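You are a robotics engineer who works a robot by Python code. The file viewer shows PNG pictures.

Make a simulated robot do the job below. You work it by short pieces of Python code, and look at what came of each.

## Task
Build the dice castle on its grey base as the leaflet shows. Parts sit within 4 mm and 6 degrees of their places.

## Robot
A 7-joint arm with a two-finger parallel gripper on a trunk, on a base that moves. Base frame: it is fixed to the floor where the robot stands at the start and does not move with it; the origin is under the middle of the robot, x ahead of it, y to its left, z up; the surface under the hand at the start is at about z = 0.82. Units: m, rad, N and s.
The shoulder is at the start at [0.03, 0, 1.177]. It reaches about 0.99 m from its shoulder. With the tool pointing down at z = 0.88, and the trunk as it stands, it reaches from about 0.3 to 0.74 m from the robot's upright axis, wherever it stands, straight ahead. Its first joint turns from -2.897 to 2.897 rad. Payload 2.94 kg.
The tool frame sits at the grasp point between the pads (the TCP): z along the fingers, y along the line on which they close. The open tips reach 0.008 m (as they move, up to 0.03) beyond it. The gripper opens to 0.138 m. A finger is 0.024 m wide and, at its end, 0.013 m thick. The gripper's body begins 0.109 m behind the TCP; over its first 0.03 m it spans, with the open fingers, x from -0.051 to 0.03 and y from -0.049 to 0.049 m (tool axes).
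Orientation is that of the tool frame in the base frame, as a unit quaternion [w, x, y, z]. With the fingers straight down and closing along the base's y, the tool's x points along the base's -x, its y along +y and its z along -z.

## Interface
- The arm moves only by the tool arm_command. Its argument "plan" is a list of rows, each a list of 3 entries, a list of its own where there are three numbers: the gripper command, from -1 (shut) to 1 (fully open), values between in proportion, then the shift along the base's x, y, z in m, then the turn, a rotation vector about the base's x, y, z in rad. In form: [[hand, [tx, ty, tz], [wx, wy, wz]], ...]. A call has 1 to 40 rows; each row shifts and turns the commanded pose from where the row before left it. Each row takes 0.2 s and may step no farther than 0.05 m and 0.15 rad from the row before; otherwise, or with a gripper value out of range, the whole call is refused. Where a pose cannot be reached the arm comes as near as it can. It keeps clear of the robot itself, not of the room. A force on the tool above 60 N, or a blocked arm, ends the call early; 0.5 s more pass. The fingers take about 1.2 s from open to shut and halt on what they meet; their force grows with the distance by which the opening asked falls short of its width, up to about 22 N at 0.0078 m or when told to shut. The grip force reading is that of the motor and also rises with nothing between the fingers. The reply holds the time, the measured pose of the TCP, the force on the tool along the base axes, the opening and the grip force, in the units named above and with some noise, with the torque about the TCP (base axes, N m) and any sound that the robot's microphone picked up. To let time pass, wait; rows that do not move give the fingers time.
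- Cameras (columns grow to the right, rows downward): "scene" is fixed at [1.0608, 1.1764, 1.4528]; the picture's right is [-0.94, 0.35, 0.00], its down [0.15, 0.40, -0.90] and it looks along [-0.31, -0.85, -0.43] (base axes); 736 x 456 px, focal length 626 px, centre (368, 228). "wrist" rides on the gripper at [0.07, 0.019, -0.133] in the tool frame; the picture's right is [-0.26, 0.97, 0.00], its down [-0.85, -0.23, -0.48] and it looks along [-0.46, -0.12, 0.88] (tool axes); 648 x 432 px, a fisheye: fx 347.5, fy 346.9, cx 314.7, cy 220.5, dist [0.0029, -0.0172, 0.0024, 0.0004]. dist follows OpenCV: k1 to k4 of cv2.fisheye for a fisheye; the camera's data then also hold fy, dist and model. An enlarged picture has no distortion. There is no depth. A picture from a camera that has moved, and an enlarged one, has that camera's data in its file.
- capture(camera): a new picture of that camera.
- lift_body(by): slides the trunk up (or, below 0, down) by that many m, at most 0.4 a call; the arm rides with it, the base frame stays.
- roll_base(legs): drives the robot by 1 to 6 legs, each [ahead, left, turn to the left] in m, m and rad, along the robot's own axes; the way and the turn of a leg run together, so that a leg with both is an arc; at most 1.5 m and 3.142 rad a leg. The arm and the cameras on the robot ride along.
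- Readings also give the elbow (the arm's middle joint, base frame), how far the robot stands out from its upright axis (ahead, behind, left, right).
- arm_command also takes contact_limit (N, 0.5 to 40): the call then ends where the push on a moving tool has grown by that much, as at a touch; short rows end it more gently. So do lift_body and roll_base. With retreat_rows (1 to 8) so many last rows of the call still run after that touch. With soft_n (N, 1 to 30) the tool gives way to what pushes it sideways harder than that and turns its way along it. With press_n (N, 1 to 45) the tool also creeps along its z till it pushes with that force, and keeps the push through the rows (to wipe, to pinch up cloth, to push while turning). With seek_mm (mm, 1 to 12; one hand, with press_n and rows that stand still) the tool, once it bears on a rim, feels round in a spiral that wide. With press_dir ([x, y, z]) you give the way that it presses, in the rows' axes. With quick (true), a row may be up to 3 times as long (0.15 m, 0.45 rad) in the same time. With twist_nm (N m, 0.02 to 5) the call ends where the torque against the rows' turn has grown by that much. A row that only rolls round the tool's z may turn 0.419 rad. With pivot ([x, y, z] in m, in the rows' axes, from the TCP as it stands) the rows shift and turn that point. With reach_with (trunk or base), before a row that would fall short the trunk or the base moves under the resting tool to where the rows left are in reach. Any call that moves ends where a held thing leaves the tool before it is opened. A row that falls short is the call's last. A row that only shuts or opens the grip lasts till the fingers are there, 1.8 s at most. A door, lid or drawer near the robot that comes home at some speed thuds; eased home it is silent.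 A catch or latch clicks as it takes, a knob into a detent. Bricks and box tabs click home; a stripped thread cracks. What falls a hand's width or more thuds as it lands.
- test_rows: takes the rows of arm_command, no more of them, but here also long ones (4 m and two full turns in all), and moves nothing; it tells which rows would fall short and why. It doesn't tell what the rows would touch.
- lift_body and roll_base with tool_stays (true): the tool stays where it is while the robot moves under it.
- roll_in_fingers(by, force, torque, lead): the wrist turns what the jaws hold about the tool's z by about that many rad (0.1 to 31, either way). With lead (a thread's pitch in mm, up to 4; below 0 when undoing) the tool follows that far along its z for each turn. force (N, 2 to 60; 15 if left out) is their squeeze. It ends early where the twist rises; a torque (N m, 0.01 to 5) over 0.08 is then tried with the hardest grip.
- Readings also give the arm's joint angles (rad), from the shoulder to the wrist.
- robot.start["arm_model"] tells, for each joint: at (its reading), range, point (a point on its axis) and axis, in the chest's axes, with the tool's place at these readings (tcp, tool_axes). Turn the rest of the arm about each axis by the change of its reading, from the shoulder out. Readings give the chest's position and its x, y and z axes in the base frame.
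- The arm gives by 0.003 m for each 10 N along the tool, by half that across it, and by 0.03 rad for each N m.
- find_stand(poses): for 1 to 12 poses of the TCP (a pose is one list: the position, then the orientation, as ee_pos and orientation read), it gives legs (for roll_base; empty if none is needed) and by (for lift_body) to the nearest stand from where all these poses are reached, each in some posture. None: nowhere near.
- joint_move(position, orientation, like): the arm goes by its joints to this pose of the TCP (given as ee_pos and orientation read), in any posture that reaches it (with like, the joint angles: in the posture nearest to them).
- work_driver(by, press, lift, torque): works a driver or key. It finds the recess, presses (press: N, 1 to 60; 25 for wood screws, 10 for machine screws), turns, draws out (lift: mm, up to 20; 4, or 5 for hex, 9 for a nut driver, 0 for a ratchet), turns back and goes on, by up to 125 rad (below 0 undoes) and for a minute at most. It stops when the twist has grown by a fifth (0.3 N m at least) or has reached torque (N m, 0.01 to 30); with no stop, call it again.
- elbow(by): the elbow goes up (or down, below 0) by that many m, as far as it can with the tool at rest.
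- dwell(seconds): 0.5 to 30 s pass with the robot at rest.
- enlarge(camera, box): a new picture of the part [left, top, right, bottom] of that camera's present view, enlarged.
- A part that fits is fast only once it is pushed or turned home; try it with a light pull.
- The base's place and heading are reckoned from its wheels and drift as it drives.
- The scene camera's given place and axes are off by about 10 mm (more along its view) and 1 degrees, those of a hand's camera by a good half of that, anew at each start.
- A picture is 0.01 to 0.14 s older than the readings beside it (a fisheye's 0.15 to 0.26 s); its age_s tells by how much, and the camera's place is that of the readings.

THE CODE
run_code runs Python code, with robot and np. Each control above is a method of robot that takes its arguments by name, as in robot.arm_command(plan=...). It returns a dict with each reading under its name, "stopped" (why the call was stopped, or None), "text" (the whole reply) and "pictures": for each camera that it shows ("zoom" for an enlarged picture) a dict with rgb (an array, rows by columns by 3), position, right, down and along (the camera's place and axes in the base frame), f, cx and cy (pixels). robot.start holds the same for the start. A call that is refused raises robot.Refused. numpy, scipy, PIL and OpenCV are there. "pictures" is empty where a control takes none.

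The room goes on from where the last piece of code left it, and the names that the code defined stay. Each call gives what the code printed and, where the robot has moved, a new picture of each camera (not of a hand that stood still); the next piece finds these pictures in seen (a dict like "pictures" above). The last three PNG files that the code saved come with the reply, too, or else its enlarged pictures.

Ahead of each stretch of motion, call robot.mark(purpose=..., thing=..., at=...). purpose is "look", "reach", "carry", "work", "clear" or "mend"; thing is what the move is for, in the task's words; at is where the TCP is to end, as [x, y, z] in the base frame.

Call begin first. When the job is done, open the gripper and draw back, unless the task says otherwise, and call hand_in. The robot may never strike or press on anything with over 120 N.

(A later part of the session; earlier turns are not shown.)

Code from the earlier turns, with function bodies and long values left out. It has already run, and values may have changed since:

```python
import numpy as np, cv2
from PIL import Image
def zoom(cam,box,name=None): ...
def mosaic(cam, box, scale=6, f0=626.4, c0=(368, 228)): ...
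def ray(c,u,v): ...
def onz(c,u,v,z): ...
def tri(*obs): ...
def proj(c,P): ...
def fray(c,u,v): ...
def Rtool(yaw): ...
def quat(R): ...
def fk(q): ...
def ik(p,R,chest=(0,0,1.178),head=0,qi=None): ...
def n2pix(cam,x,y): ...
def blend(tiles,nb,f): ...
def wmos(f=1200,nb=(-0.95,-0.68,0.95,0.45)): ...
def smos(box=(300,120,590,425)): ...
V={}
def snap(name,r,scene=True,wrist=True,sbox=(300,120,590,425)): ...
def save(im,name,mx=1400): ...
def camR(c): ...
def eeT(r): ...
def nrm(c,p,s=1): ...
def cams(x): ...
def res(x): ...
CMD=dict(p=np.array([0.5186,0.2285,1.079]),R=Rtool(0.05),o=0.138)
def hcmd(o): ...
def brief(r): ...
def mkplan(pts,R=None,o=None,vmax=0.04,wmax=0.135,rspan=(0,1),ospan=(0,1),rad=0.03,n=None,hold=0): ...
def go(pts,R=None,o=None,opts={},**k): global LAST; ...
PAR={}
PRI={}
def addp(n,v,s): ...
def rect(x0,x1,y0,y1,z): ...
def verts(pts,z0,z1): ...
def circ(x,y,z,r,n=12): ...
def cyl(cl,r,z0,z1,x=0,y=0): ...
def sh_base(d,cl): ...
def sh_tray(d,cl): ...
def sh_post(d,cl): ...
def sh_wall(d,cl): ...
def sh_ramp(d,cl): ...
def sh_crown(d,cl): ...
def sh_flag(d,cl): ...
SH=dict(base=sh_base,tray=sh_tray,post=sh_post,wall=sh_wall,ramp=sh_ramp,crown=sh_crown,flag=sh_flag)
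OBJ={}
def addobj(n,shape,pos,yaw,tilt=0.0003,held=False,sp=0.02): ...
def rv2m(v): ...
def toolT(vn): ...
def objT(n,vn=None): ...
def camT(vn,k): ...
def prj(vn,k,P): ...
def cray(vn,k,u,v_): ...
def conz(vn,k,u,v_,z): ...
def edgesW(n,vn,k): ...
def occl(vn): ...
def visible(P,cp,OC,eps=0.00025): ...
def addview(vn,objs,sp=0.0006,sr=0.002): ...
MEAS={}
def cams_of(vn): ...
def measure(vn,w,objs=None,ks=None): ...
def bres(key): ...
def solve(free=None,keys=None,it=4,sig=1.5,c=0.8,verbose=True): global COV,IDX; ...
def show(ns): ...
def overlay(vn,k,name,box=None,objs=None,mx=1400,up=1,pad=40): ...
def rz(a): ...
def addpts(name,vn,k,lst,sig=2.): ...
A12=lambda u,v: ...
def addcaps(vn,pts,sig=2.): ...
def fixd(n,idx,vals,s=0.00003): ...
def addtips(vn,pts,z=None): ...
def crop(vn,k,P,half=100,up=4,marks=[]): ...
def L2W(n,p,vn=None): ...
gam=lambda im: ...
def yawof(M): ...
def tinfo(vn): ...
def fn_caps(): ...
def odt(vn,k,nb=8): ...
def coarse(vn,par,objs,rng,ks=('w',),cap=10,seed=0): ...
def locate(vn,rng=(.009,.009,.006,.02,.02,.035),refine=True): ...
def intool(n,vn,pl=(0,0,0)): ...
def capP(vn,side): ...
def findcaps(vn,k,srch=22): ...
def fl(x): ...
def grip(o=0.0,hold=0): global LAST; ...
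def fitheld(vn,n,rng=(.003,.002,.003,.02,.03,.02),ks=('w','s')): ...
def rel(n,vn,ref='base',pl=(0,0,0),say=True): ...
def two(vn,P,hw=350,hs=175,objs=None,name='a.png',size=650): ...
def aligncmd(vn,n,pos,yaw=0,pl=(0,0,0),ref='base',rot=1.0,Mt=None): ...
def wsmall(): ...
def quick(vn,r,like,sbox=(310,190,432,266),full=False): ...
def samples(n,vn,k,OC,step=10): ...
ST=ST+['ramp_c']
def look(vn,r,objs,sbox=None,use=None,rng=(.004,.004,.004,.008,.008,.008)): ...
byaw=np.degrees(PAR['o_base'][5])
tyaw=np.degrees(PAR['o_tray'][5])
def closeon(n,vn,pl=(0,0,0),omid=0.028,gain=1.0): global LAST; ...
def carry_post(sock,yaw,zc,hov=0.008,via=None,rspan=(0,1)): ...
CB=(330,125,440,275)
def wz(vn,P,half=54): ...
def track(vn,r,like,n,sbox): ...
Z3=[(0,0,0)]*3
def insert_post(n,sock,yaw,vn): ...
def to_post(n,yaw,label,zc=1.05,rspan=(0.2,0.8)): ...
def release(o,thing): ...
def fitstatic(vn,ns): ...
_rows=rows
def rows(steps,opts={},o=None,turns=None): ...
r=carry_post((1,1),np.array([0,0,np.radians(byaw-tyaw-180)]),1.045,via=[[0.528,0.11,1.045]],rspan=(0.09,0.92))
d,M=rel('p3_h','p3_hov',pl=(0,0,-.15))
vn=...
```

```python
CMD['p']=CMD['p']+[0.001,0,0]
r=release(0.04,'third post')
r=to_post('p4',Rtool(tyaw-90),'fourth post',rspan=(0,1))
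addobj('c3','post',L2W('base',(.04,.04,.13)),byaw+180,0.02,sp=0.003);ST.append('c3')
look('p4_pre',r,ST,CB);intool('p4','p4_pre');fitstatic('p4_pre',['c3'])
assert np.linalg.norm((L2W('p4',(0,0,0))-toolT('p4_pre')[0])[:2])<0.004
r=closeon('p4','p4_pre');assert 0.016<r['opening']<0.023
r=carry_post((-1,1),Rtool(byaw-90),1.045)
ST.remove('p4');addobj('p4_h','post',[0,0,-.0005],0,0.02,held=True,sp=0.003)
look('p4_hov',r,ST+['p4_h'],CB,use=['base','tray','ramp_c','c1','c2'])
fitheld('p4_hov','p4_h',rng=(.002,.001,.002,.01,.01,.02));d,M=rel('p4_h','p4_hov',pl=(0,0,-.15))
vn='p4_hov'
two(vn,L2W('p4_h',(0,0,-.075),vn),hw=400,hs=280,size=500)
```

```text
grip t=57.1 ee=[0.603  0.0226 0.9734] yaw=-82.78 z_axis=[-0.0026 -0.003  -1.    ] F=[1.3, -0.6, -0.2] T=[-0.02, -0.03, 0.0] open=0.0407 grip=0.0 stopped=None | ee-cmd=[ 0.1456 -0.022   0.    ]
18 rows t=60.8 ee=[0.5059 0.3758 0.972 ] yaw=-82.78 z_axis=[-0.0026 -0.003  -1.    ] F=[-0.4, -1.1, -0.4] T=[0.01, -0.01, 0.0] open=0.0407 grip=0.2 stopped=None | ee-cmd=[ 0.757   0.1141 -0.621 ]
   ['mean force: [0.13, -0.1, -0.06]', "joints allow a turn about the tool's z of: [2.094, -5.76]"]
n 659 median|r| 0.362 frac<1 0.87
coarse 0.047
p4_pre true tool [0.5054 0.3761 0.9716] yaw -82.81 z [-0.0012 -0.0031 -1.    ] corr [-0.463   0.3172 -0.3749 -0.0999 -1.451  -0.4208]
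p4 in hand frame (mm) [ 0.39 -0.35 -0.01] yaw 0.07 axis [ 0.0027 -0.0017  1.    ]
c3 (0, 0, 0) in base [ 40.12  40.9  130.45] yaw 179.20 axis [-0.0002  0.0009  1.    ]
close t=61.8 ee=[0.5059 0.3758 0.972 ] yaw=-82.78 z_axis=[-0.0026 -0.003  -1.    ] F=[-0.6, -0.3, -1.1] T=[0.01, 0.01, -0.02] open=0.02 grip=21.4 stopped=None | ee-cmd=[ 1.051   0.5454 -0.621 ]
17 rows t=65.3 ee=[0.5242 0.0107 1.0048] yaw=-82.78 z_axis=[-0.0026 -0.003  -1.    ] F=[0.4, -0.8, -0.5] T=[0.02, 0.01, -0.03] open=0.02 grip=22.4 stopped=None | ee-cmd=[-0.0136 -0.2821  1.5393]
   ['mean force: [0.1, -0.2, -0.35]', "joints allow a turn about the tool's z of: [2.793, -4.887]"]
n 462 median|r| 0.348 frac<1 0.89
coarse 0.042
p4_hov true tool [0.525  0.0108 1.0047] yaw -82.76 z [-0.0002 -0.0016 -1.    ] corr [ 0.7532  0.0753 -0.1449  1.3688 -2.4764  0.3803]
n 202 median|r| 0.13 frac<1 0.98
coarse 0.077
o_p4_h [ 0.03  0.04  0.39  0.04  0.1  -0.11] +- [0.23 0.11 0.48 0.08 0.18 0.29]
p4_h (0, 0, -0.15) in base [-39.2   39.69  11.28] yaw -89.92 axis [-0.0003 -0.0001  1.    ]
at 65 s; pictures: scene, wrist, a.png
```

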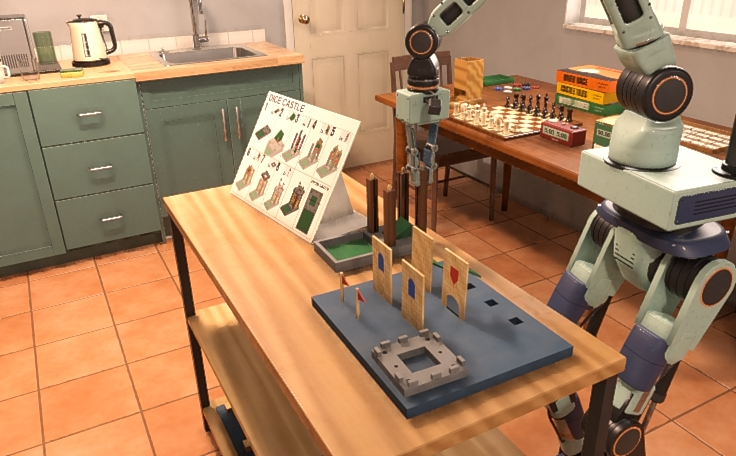

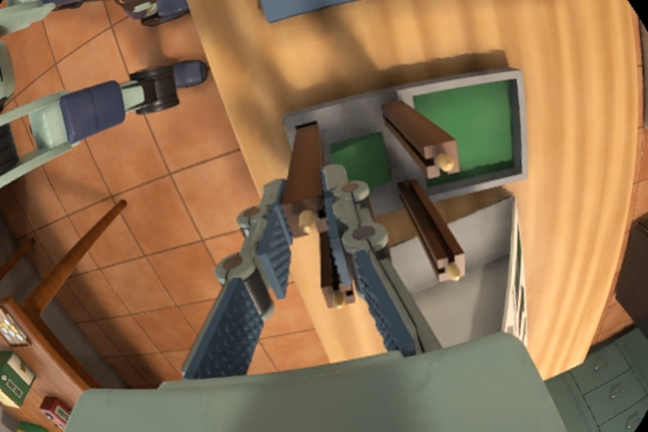

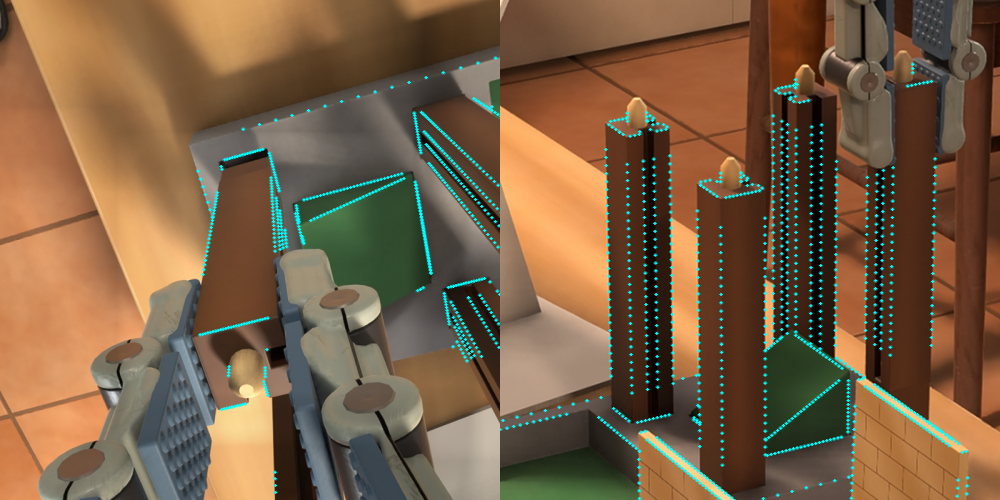

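```python
vn=insert_post('p4_h',(-1,1),-90,'p4_hov')
fitstatic('p4_hov',['c3'])
solve(it=3,c=0.6);show(['scene','mount','fs','o_base','o_tray','d_post','d_wall','d_base','o_bw','o_gw','o_s1','o_s2'])
for n in('c1','c2','c3'): rel(n,vn)
wz(vn,L2W('c2',(0,0,0)))
a=crop(vn,'z',L2W('c2',(0,0,0)),150,1.6,[L2W('c2',(x,.0024,0)) for x in(.004,.005,.006,.01)])
bp=[L2W('bw',(-x,.028,-z)) for x in(.002,.02,.04) for z in(.05,.06,.07,.08)];gp=[L2W('gw',(-x,.028,-z)) for x in(.002,.02,.04) for z in(.01,.02,.03,.04)]
b=crop('start','s',bp[5],100,2.4,bp);c=crop('start','s',gp[5],100,2.4,gp)
Image.fromarray(gam(np.hstack([a,b,c]))).save('a.png')
def hit(vn,k,u,n,axis,val):
    p,d=cray(vn,k,*u);t,Q=objT(n,vn);a=Q.T@(p-t);b=Q.T@d;return a+b*(val-a[axis])/b[axis]
print('bw baffle root',hit('stand','w',A12(862,688),'bw',0,-.002),hit('stand','w',A12(995,640),'bw',0,-.002))
print('gw baffle root',hit('stand','w',A12(1163,624),'gw',0,-.002),hit('stand','w',A12(1323,565),'gw',0,-.002))
```

```text
shift mm [-0.78  0.23 -8.28] turn mrad [-0.1  0.3 -1.4]
5 rows t=66.4 ee=[0.524  0.0126 0.996 ] yaw=-82.78 z_axis=[-0.0026 -0.003  -1.    ] F=[-0.5, 0.8, -0.5] T=[0.01, 0.02, 0.0] open=0.02 grip=21.9 stopped=None | ee-cmd=[0.5676 1.388  1.0215]
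   ['mean force: [0.01, -0.23, -0.05]', "joints allow a turn about the tool's z of: [2.793, -4.887]"]
n 353 median|r| 0.335 frac<1 0.88
coarse 0.043
p4_hov2 true tool [0.524  0.0124 0.9955] yaw -82.76 z [-0.0011 -0.0016 -1.    ] corr [ 0.036  -0.2217 -0.4674  1.3953 -1.5119  0.4258]
p4_h (0, 0, -0.15) in base [-40.05  41.03   1.66] yaw -89.91 axis [ 0.0011 -0.0004  1.    ]
t=68.9 ee=[0.5244 0.0108 0.9736] yaw=-82.78 z_axis=[-0.0011 -0.0043 -1.    ] F=[0.8, -0.3, -0.1] T=[0.01, -0.02, 0.0] open=0.02 grip=22.1 stopped=stopped in row 10: the force on the tool changed by as much as was asked; the commanded pose now lies on the row's line, as far along as the tool got | ee-cmd=[0.8162 0.4552 4.1215]
   ["stopped in row 10: the force on the tool changed by as much as was asked; the commanded pose now lies on the row's line, as far along as the tool got"]
n 316 median|r| 0.316 frac<1 0.86
coarse 0.041
p4_hov3 true tool [0.5239 0.0107 0.9739] yaw -82.74 z [ 0.0003 -0.0021 -1.    ] corr [-0.4576 -0.1314  0.3259  2.2254 -1.4256  0.7796]
p4_h (0, 0, -0.15) in base [-40.26  39.45 -19.79] yaw -89.87 axis [-0.0007  0.0009  1.    ]
c3 (0, 0, 0) in base [ 40.17  41.   130.49] yaw 179.15 axis [-0.0003  0.0007  1.    ]
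n 17859 median|r| 0.204 frac<1 0.94
scene [ -1.69  -5.52   3.26 -15.22 -16.39   5.24] +- [1.05 1.16 1.13 0.34 0.4  0.79]
mount [  6.69   5.15 -16.35  -2.14  -6.75   5.79] +- [0.13 0.13 0.78 0.52 0.53 0.79]
fs [-0.8  0.6] +- [1.22 0.49]
o_base [568.71 -23.76 843.59   0.     0.01   7.05] +- [0.18 0.17 0.79 0.02 0.01 0.05]
o_tray [638.85 317.16 837.5   -0.     0.01   7.33] +- [0.27 0.19 0.79 0.02 0.01 0.05]
d_post [  9.91   2.44   4.5  150.     4.04] +- [0.01 0.01 0.03 5.   0.02]
d_wall [  1.94  34.54 128.  ] +- [0.01 0.02 5.  ]
d_base [ 59.94  59.99 180.    40.04  10.24  25.66  59.9  172.2   52.14  26.  ] +- [0.02 0.02 0.03 0.01 0.01 0.02 0.03 0.05 0.03 2.  ]
o_bw [605.13 196.94 950.85   0.17  -1.75   7.3 ] +- [0.21 0.19 0.79 0.06 0.09 0.09]
o_gw [591.03 306.03 950.87   0.22  -1.69   7.25] +- [0.26 0.18 0.79 0.04 0.05 0.07]
o_s1 [693.14 208.27 950.88  -0.13  -0.04   7.3 ] +- [0.22 0.23 0.79 0.08 0.08 0.1 ]
o_s2 [679.11 317.44 950.91   0.07  -0.07   7.38] +- [0.27 0.21 0.79 0.05 0.06 0.07]
c1 (0, 0, 0) in base [-40.32 -40.11 130.16] yaw -0.09 axis [0.001  0.0026 1.    ]
c2 (0, 0, 0) in base [ 40.02 -39.83 130.28] yaw 89.64 axis [0.0008 0.0004 1.    ]
c3 (0, 0, 0) in base [ 40.27  41.19 130.63] yaw 179.13 axis [0.0001 0.0013 1.    ]
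bw baffle root [-0.002  -0.0269 -0.0509] [-0.002   0.0268 -0.0497]
gw baffle root [-0.002  -0.026  -0.0148] [-0.002   0.0264 -0.0156]
at 69 s; pictures: scene, wrist, a.png
```

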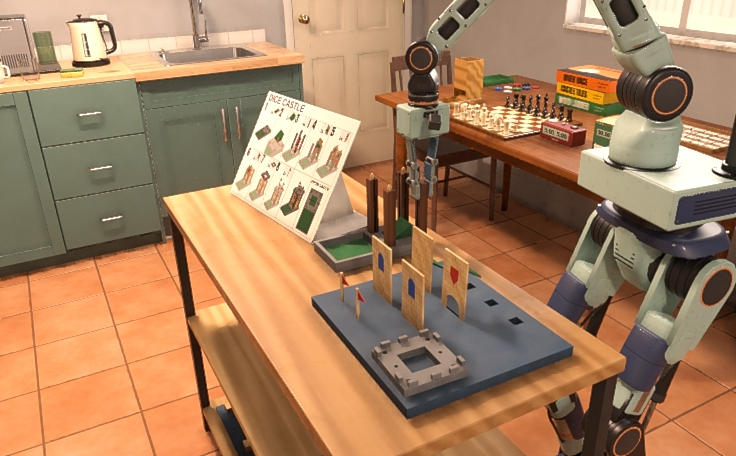

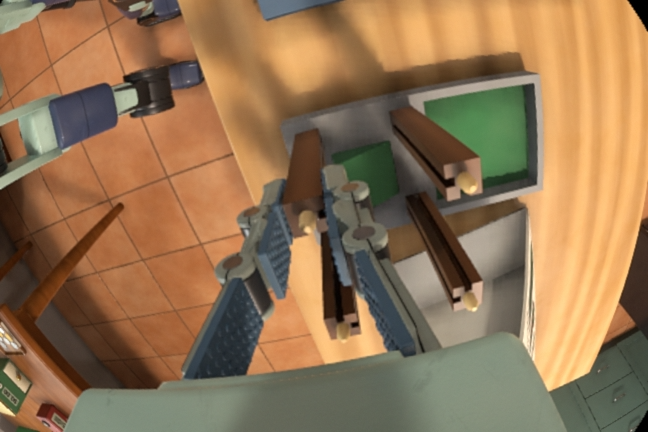

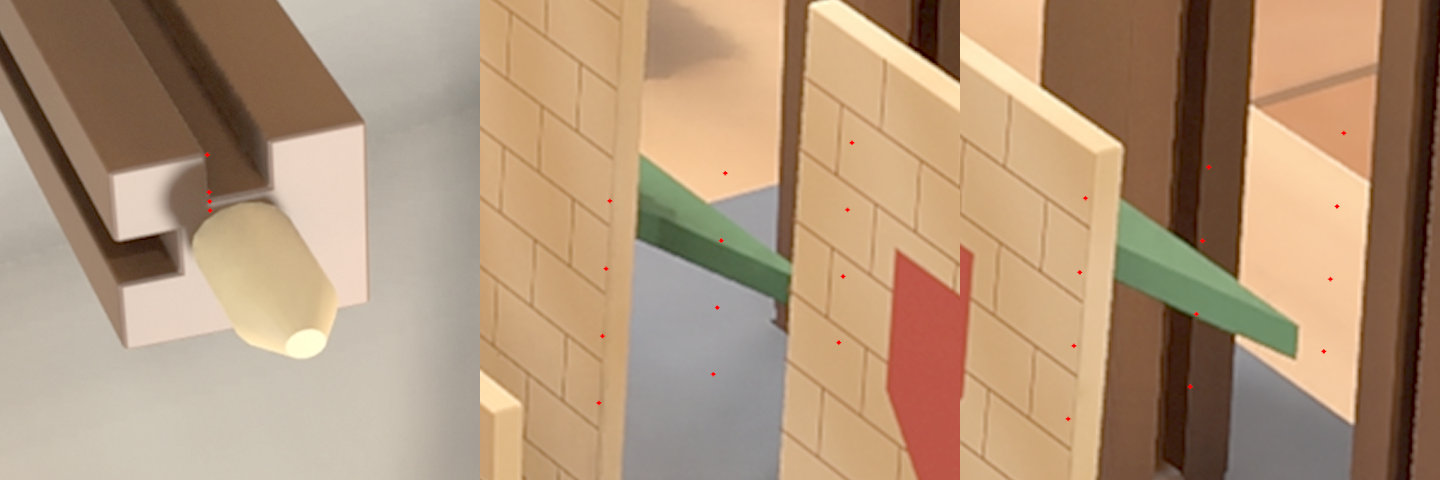

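```python
fixd('d_post',[2],[.005]);PAR['d_post'][2]=.005
r=release(0.04,'fourth post')
def wall_point(n,dz):
    pp=L2W(n,(0,0,-.121));pp[2]=L2W(n,(0,0,0))[2]+dz;return pp
def to_wall(n,yaw,label,dz=0.007,zc=1.05,rspan=(0,1),o=0.028):
    pp=wall_point(n,dz);p0=CMD['p']
    robot.mark(purpose='reach',thing=label,at=[float(x) for x in pp])
    return go([[p0[0],p0[1],zc],[pp[0],pp[1],zc],pp],yaw,o,vmax=0.04,rad=[0.025,0.05],rspan=rspan,ospan=(0.3,0.7),hold=3)
r=to_wall('bw',Rtool(tyaw-90),'back wall')
addobj('c4','post',L2W('base',(-.04,.04,.13)),byaw-90,0.02,sp=0.003);ST.append('c4')
look('bw_pre',r,ST,CB);intool('bw','bw_pre');intool('bw','bw_pre',(0,0,-.121));fitstatic('bw_pre',['c4'])
two('bw_pre',L2W('bw',(0,0,-.02)),size=500,hs=280)
```

```text
grip t=69.7 ee=[0.5244 0.0108 0.9736] yaw=-82.78 z_axis=[-0.0011 -0.0043 -1.    ] F=[0.7, 0.4, 0.4] T=[-0.02, -0.04, 0.01] open=0.0405 grip=0.0 stopped=None | ee-cmd=[0.8162 0.4552 0.    ]
14 rows t=72.6 ee=[0.6095 0.1972 0.9597] yaw=-82.87 z_axis=[ 0.0026  0.003  -1.    ] F=[0.1, 0.4, 0.1] T=[0.02, 0.04, 0.0] open=0.0294 grip=0.1 stopped=None | ee-cmd=[ 0.6692 -0.0913  1.8508]
   ['mean force: [0.25, -0.15, -0.59]', "joints allow a turn about the tool's z of: [2.443, -5.236]"]
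n 451 median|r| 0.387 frac<1 0.81
coarse 0.045
bw_pre true tool [0.6092 0.1986 0.9586] yaw -82.85 z [ 0.0014  0.0016 -1.    ] corr [-0.3057  1.3621 -1.0993 -1.4388  1.2107  0.3603]
bw in hand frame (mm) [ 1.11 -4.25 -7.74] yaw 90.15 axis [-0.0023 -0.0291  0.9996]
bw in hand frame (mm) [   1.39   -0.73 -128.69] yaw 90.15 axis [-0.0023 -0.0291  0.9996]
Traceback (most recent call last):
  File "code34", line 12, in <module>
    look('bw_pre',r,ST,CB);intool('bw','bw_pre');intool('bw','bw_pre',(0,0,-.121));fitstatic('bw_pre',['c4'])
                                                                                   ~~~~~~~~~^^^^^^^^^^^^^^^^^
  File "code28", line 14, in fitstatic
    measure(vn,w,ns);solve(['o_'+n for n in ns],[k for k in MEAS if k[0]==vn and k[2] in ns],it=3,c=w/3,verbose=False)
                     ~~~~~^^^^^^^^^^^^^^^^^^^^^^^^^^^^^^^^^^^^^^^^^^^^^^^^^^^^^^^^^^^^^^^^^^^^^^^^^^^^^^^^^^^^^^^^^^^^
  File "code13", line 166, in solve
    COV=np.linalg.inv(A);rr=np.concatenate(rr)
                            ~~~~~~~~~~~~~~^^^^
ValueError: need at least one array to concatenate
at 73 s; pictures: scene, wrist, 493_zoom.png, 494_zoom.png, 495_zoom.png
```

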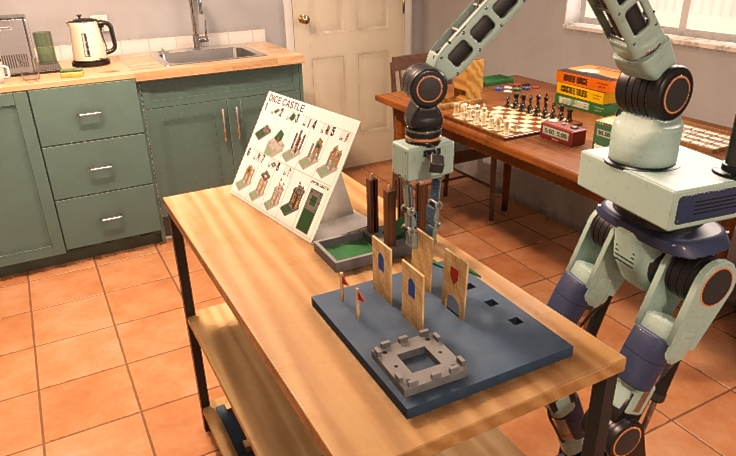

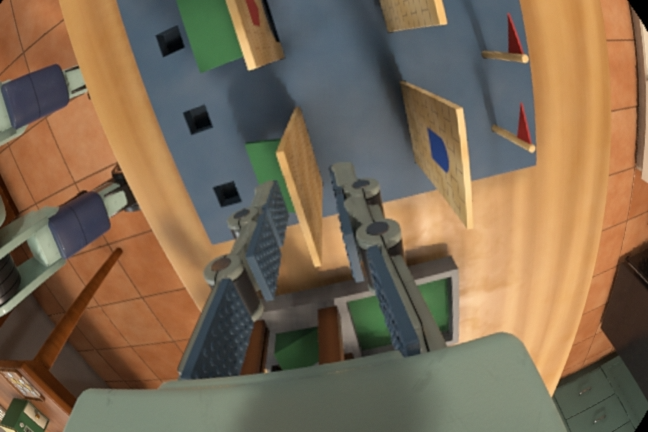

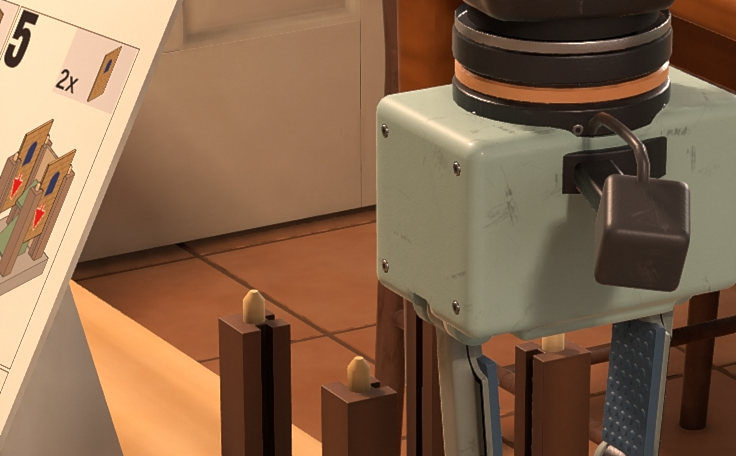

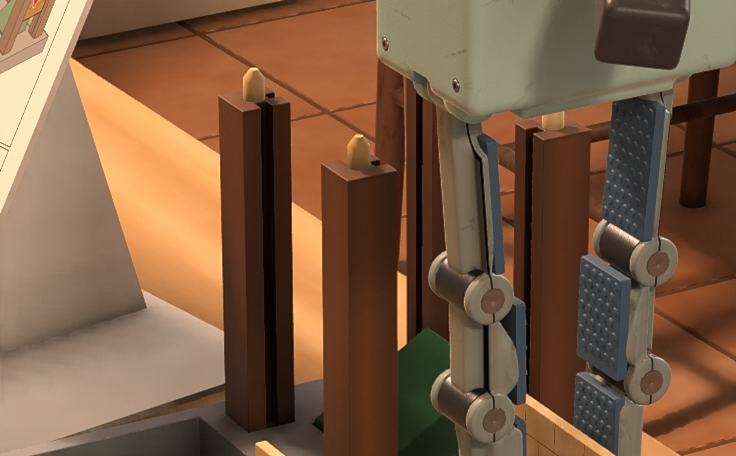

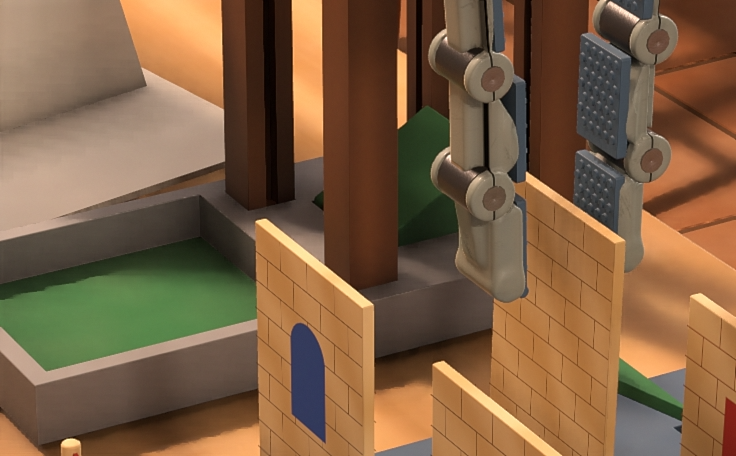

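```python
r=closeon('bw','bw_pre',(0,0,-.121),omid=0.018,gain=0.7);assert 0.001<r['opening']<0.007
LW=0.1295
def carry_wall(pos,yaw,dz,label,rspan=(0.12,0.9),hov=0.017):
    tgt=L2W('base',(pos[0],pos[1],0.1303+LW+dz+hov));p0=CMD['p'];zc=tgt[2]+0.02
    robot.mark(purpose='carry',thing=label,at=[float(x) for x in tgt-[0,0,hov+.13]])
    return go([[p0[0],p0[1],zc],[tgt[0],tgt[1],zc],tgt],yaw,vmax=0.04,rad=[0.05,0.02],rspan=rspan,hold=3)
byaw=np.degrees(PAR['o_base'][5]);tyaw=np.degrees(PAR['o_tray'][5])
r=carry_wall((-.04,0),np.array([0,0,np.radians(byaw-tyaw+180)]),0.0077,'back wall')
ST.remove('bw');addobj('bw_h','wall',[0,0,-.0075],90,0.02,held=True,sp=0.003);OBJ['bw_h']['extra']=OBJ['bw']['extra']
WB=(330,85,452,215);PAR['d_wall'][2]=LW;PRI['d_wall'][0][2]=LW
look('bw_hov',r,ST+['bw_h'],WB,use=['base','tray','ramp_c','c1','c2','c3'])
WALLFOOT=True
two('bw_hov',L2W('bw_h',(0,0,-.09),'bw_hov'),hw=400,hs=300)
```

```text
close t=73.8 ee=[0.6079 0.1965 0.9578] yaw=-82.87 z_axis=[ 0.0026  0.003  -1.    ] F=[-0.2, -0.5, -0.5] T=[0.02, -0.01, 0.02] open=0.004 grip=20.0 stopped=None | ee-cmd=[-0.6764  0.0982 -0.0492]
31 rows t=80.1 ee=[ 0.5308 -0.0278  1.1286] yaw=97.06 z_axis=[-0.0041 -0.0017 -1.    ] F=[0.3, -0.2, -0.2] T=[0.0, -0.02, 0.01] open=0.004 grip=19.9 stopped=None | ee-cmd=[1.7659 0.8684 0.5033]
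   ['mean force: [-0.08, 0.04, -0.19]', "joints allow a turn about the tool's z of: [6.109, -0.873]"]
n 473 median|r| 0.228 frac<1 0.84
coarse 0.059
bw_hov true tool [ 0.5303 -0.0285  1.1278] yaw 96.98 z [-0.003  -0.0029 -1.    ] corr [-0.4672 -0.6542 -0.7507 -1.2138 -1.1598 -1.3724]
at 80 s; pictures: scene, wrist, a.png
```

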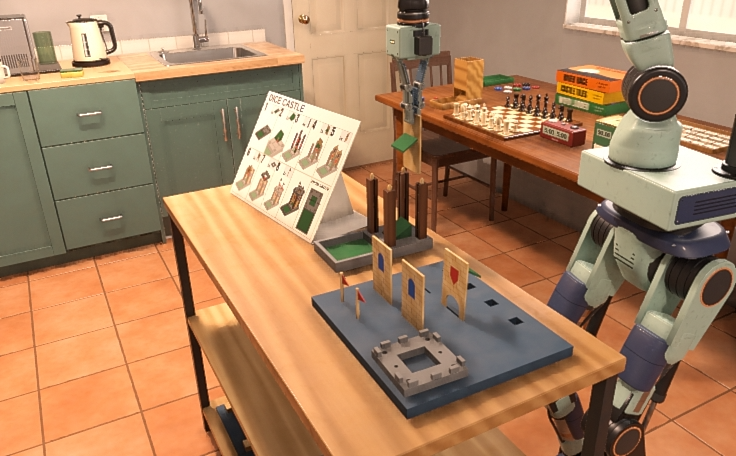

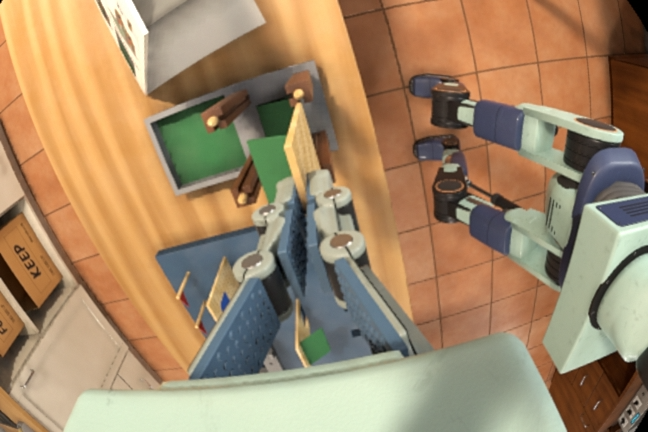

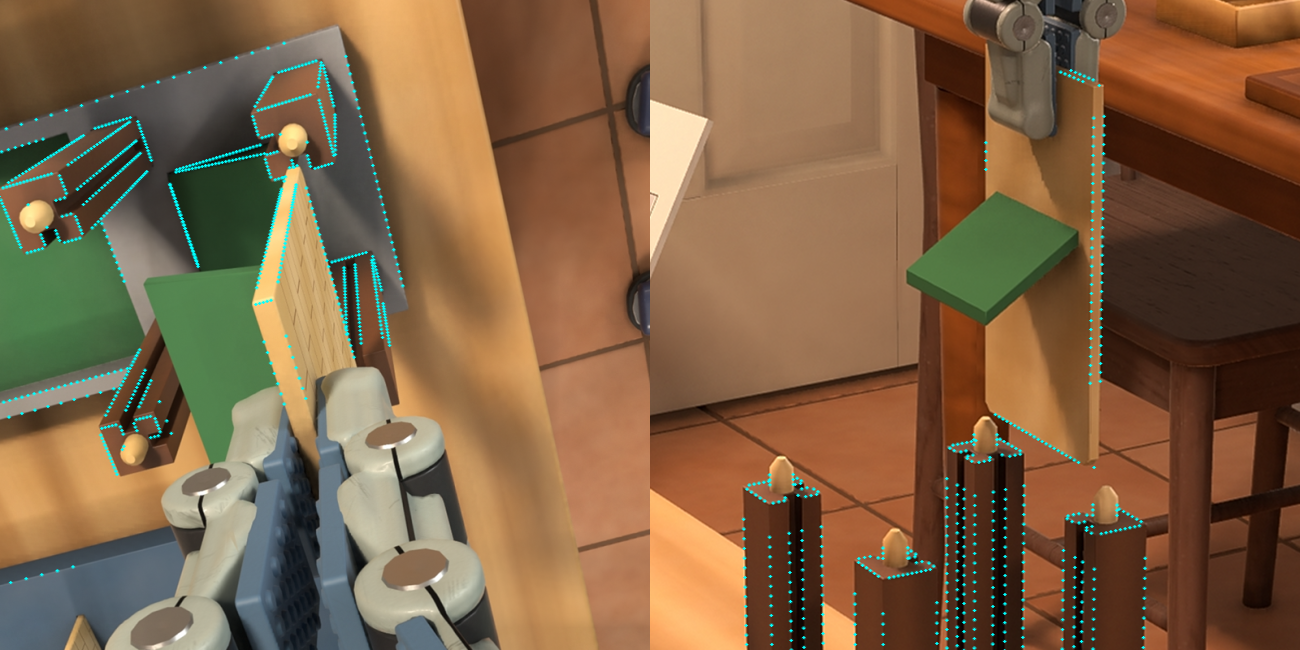

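```python
def sh_wall(d,cl):
    t,w,Lw=d
    return rect(-t,t,-w,w,0)+verts([(t,w),(t,-w),(-t,w),(-t,-w)],-0.11,0)+rect(-t,t,-w,w,-Lw)+verts([(t,w),(t,-w),(-t,w),(-t,-w)],-Lw,-0.1),[(-t,t,-w,w,-Lw,0)]
SH['wall']=sh_wall
vn='bw_hov';wz(vn,L2W('bw_h',(0,0.01,-.13),vn))
PAR['d_wall'][2]=0.128
fitheld(vn,'bw_h',rng=(.002,.001,.002,.015,.02,.02))
def joint(vn,n,posts,extra=[]):
    objs=[n]+posts+[o for o in ('base','tray') if o not in posts]
    for w in (3,2.5):
        measure(vn,w,objs);solve(['o_'+o for o in [n]+posts]+['v_'+vn]+extra,[k for k in MEAS if k[0]==vn],it=3,c=w/3,verbose=w<3)
V[vn]['skip'].remove(('w','c4'))
joint(vn,'bw_h',['c1','c2','c3','c4'],['d_wall']);show(['d_wall','o_bw_h','o_c1','o_c4'])
def wallrep(n,vn,posts):
    for c in posts: rel(c,vn)
    Lw=PAR['d_wall'][2]
    for s in(-1,1): rel(n,vn,pl=(0,s*.0346,-Lw))
wallrep('bw_h',vn,['c1','c4'])
def two(vn,P,hw=350,hs=175,objs=None,name='a.png',size=650,hz=None):
    o=[]
    for k,h in((('z',hz) if hz else ('w',hw)),('s',hs)):
        if k not in V[vn]: continue
        u=prj(vn,k,P)[0].astype(int);H,W=V[vn][k]['rgb'].shape[:2];h=min(h,H//2,W//2);x=int(np.clip(u[0]-h,0,W-2*h));y=int(np.clip(u[1]-h,0,H-2*h))
        o.append(cv2.resize(overlay(vn,k,None,[x,y,x+2*h,y+2*h],objs,mx=size,up=8),(size,size)))
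    Image.fromarray(np.hstack(o)).save(name)
two(vn,L2W('bw_h',(0,0,-.13),vn),hz=300,hs=130,size=600)
```

```text
n 283 median|r| 0.191 frac<1 0.94
coarse 0.044
o_bw_h [ 0.07 -0.24 -8.66  0.14  0.11 89.89] +- [0.08 0.05 0.19 0.02 0.06 0.06]
n 1452 median|r| 0.222 frac<1 0.95
d_wall [  1.94  34.32 128.8 ] +- [0.02 0.15 0.32]
o_bw_h [-0.29 -0.05 -7.79  0.06 -0.03 90.07] +- [0.16 0.06 0.29 0.03 0.06 0.11]
o_c1 [533.7  -68.52 973.78   0.01  -0.     7.19] +- [0.09 0.15 0.19 0.2  0.1  0.26]
o_c4 [523.83  11.01 973.66   0.07  -0.09 -82.51] +- [0.14 0.45 0.25 0.44 0.09 0.32]
c1 (0, 0, 0) in base [-40.24 -40.12 130.19] yaw 0.14 axis [-0.0001 -0.0002  1.    ]
c4 (0, 0, 0) in base [-40.28  40.01 130.07] yaw -89.56 axis [-0.0018 -0.001   1.    ]
bw_h (0, -0.0346, np.float64(-0.12880446849058041)) in base [-39.23  34.06 147.39] yaw 179.97 axis [0.0038 0.0013 1.    ]
bw_h (0, 0.0346, np.float64(-0.12880446849058041)) in base [-39.26 -35.14 147.48] yaw 179.97 axis [0.0038 0.0013 1.    ]
at 80 s; pictures: a.png
```

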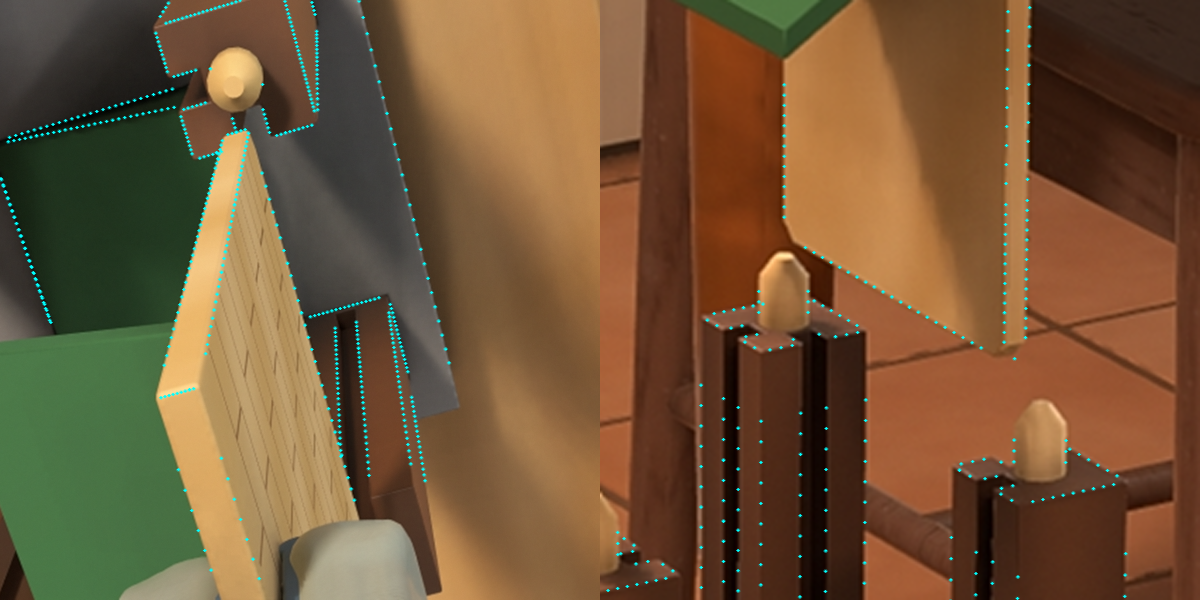

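```python
PAR['d_wall'][:]=[.00194,.03455,.129];fixd('d_wall',[0,1,2],PAR['d_wall'].copy());LW=.129
joint('bw_hov','bw_h',['c1','c2','c3','c4'])
def slot(posts,vn,yaw):
    a=rel(posts[0],vn,say=False)[0];b=rel(posts[1],vn,say=False)[0];d=b-a
    an=np.degrees(np.arctan2(d[1],d[0]));an=(an+45)%90-45
    return (a+b)/2,yaw+an
def wall_step(n,vn,v2,posts,yaw,h,gain=1.0,rot=1.0):
    c,y=slot(posts,vn,yaw)
    p,R_=aligncmd(vn,n,c+[0,0,h],y,(0,0,-LW),rot=rot);p[:2]=CMD['p'][:2]+(p-CMD['p'])[:2]*gain
    r=go([p],R_,n=3 if CMD['p'][2]-p[2]>.005 else 1,hold=3);return wall_look(n,vn,v2,posts,r)
def wall_look(n,vn,v2,posts,r):
    quick(v2,r,vn,WB);wz(v2,L2W(n,(0,0,-.13),v2)+toolT(v2)[1][:,0]*0.01);joint(v2,n,[]);wallrep(n,v2,posts)
    two(v2,L2W(n,(0,0,-.13),v2),hz=300,hs=130,size=500);return v2
vn=wall_step('bw_h','bw_hov','bw_2',['c1','c4'],180,0.002,rot=0)
```

```text
n 1449 median|r| 0.217 frac<1 0.96
shift mm [ -1.06   0.16 -15.27] turn mrad [-0. -0.  0.]
6 rows t=81.4 ee=[ 0.5287 -0.0275  1.113 ] yaw=96.97 z_axis=[-0.0041 -0.0017 -1.    ] F=[0.7, -0.4, -1.0] T=[0.01, 0.02, -0.01] open=0.004 grip=20.1 stopped=None | ee-cmd=[0.7264 1.0078 0.1761]
   ['mean force: [-0.2, 0.08, -0.36]', "joints allow a turn about the tool's z of: [6.109, -0.873]"]
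n 547 median|r| 0.225 frac<1 0.93
coarse 0.05
bw_2 true tool [ 0.5287 -0.0287  1.1123] yaw 96.95 z [-0.0025 -0.0018 -1.    ] corr [-0.0163 -1.1828 -0.7376 -0.115  -1.6984 -0.4433]
n 912 median|r| 0.243 frac<1 0.92
c1 (0, 0, 0) in base [-40.23 -40.12 130.19] yaw 0.15 axis [-0.     -0.0003  1.    ]
c4 (0, 0, 0) in base [-40.27  40.03 130.07] yaw -89.56 axis [-0.0017 -0.0009  1.    ]
bw_h (0, -0.0346, np.float64(-0.129)) in base [-40.62  34.38 132.03] yaw 179.77 axis [ 0.0038 -0.0009  1.    ]
bw_h (0, 0.0346, np.float64(-0.129)) in base [-40.9  -34.82 131.97] yaw 179.77 axis [ 0.0038 -0.0009  1.    ]
at 81 s; pictures: scene, wrist, a.png
```

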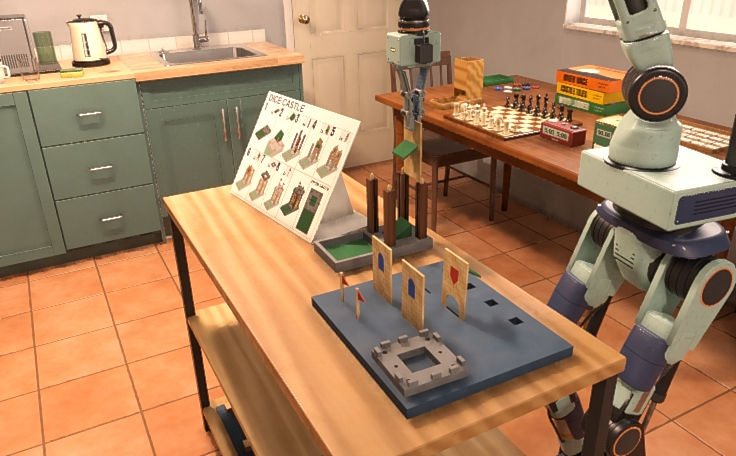

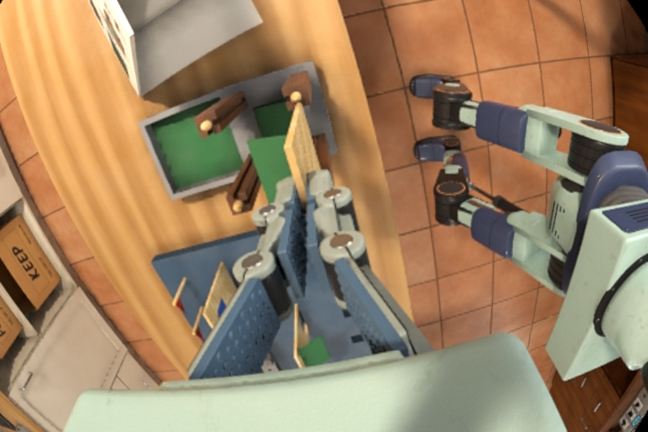

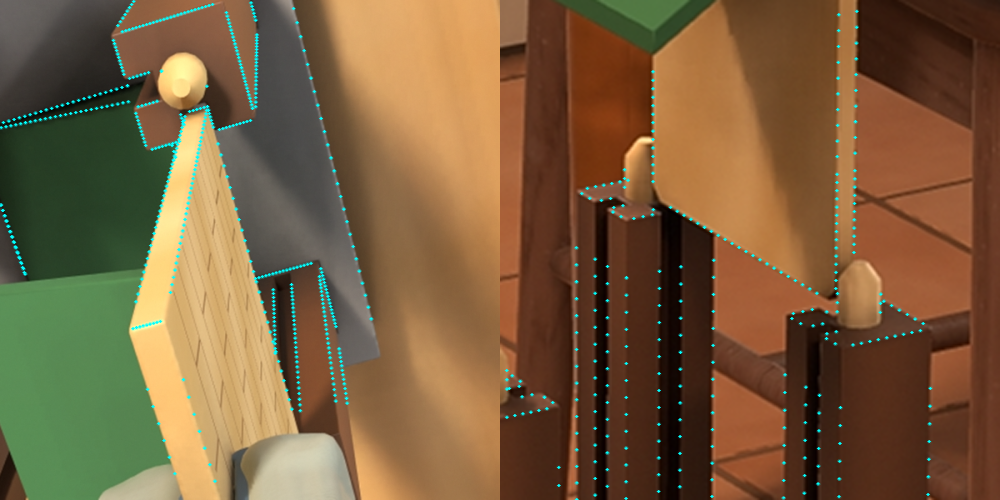

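```python
def wall_enter(n,vn,v2,posts,gain=0.85):
    c,_=slot(posts,vn,0);d,_=rel(n,vn,pl=(0,0,-LW),say=False);e=objT('base')[1]@(c-d);e[2]=0;print('err',e*1000)
    assert np.linalg.norm(e)<0.002
    r=rows([e*gain+[0,0,-.0007],(0,0,-.001),(0,0,-.0015),(0,0,-.002),(0,0,-.003),(0,0,-.004)]+Z3,dict(contact_limit=3))
    wall_look(n,vn,v2,posts,r);return r
r=wall_enter('bw_h','bw_2','bw_3',['c1','c4'])
```

```text
err [0.4847 0.2331 0.    ]
t=83.4 ee=[ 0.5297 -0.029   1.1004] yaw=96.97 z_axis=[-0.0041 -0.0017 -1.    ] F=[0.4, 0.1, -0.5] T=[0.01, -0.02, -0.02] open=0.004 grip=20.1 stopped=None | ee-cmd=[ 1.3144 -0.6903 -0.2239]
   ['mean force: [-0.07, 0.12, -0.61]']
n 561 median|r| 0.267 frac<1 0.9
coarse 0.051
bw_3 true tool [ 0.5292 -0.029   1.1004] yaw 96.91 z [-0.0023 -0.0016 -1.    ] corr [-0.5343 -0.022  -0.0272  0.1157 -1.8813 -1.0223]
n 910 median|r| 0.272 frac<1 0.9
c1 (0, 0, 0) in base [-40.23 -40.12 130.19] yaw 0.15 axis [-0.     -0.0003  1.    ]
c4 (0, 0, 0) in base [-40.27  40.03 130.07] yaw -89.56 axis [-0.0017 -0.0009  1.    ]
bw_h (0, -0.0346, np.float64(-0.129)) in base [-40.19  34.01 120.14] yaw 179.79 axis [ 0.0033 -0.0005  1.    ]
bw_h (0, 0.0346, np.float64(-0.129)) in base [-40.45 -35.19 120.1 ] yaw 179.79 axis [ 0.0033 -0.0005  1.    ]
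at 83 s; pictures: scene, wrist, a.png
```

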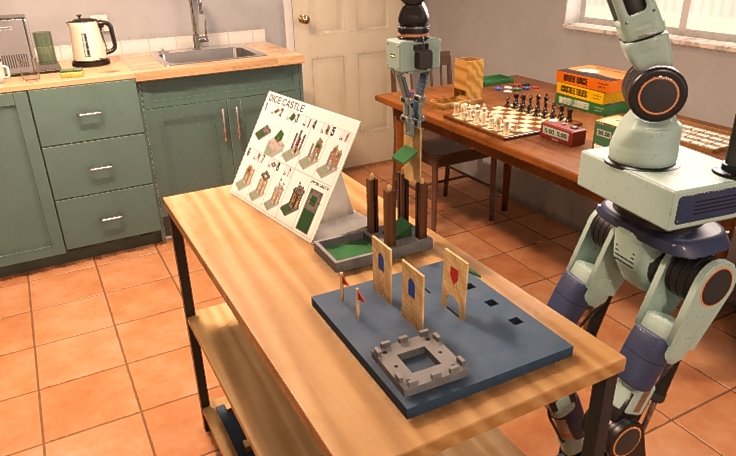

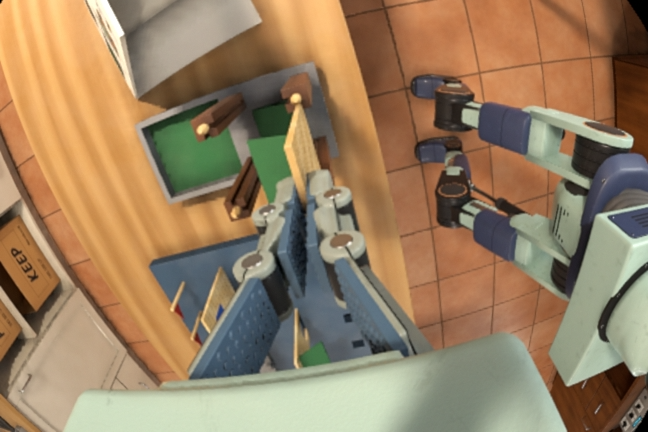

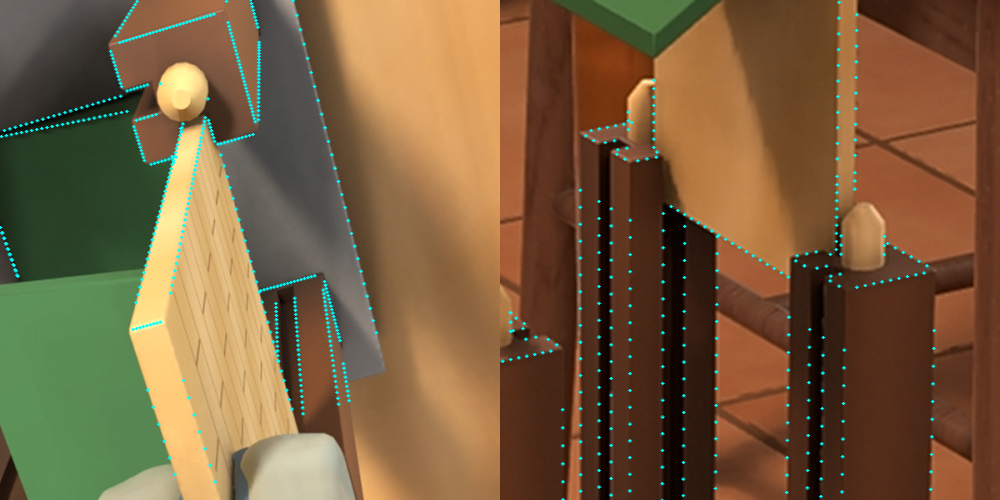

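```python
def wall_home(n,vn,v2,posts):
    c,_=slot(posts,vn,0);d,_=rel(n,vn,pl=(0,0,-LW),say=False);m,_=rel(n,vn,pl=(0,0,-LW/2),say=False);e=objT('base')[1]@(c-m);e[2]=0
    D=d[2]-0.004
    r=rows([e/6+[0,0,-D/6]]*6+[(0,0,-.002),(0,0,-.0015),(0,0,-.0015),(0,0,-.0015)]+Z3,dict(contact_limit=5))
    wall_look(n,vn,v2,posts,r);two(v2,L2W(n,(0,0,-.04),v2),hw=450,hs=300,size=500);return r
r=wall_home('bw_h','bw_3','bw_4',['c1','c4'])
```

```text
t=89.5 ee=[ 0.5289 -0.0285  0.9824] yaw=96.97 z_axis=[-0.0013 -0.0015 -1.    ] F=[0.5, 0.4, 0.3] T=[-0.01, -0.02, 0.01] open=0.004 grip=19.7 stopped=stopped in row 11: the force on the tool changed by as much as was asked; the commanded pose now lies on the row's line, as far along as the tool got | ee-cmd=[ 0.735  -0.7441  4.3967]
   ["stopped in row 11: the force on the tool changed by as much as was asked; the commanded pose now lies on the row's line, as far along as the tool got"]
n 601 median|r| 0.268 frac<1 0.91
coarse 0.058
bw_4 true tool [ 0.5292 -0.0286  0.9809] yaw 96.92 z [-0.0015 -0.0018 -1.    ] corr [ 0.2875 -0.0601 -1.4629 -0.2582  0.165  -0.8844]
n 723 median|r| 0.249 frac<1 0.91
c1 (0, 0, 0) in base [-40.23 -40.12 130.19] yaw 0.15 axis [-0.     -0.0003  1.    ]
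c4 (0, 0, 0) in base [-40.27  40.03 130.07] yaw -89.56 axis [-0.0017 -0.0009  1.    ]
bw_h (0, -0.0346, np.float64(-0.129)) in base [-40.05  34.68   0.43] yaw 179.79 axis [ 0.0034 -0.0002  1.    ]
bw_h (0, 0.0346, np.float64(-0.129)) in base [-40.3  -34.52   0.42] yaw 179.79 axis [ 0.0034 -0.0002  1.    ]
at 90 s; pictures: scene, wrist, a.png
```

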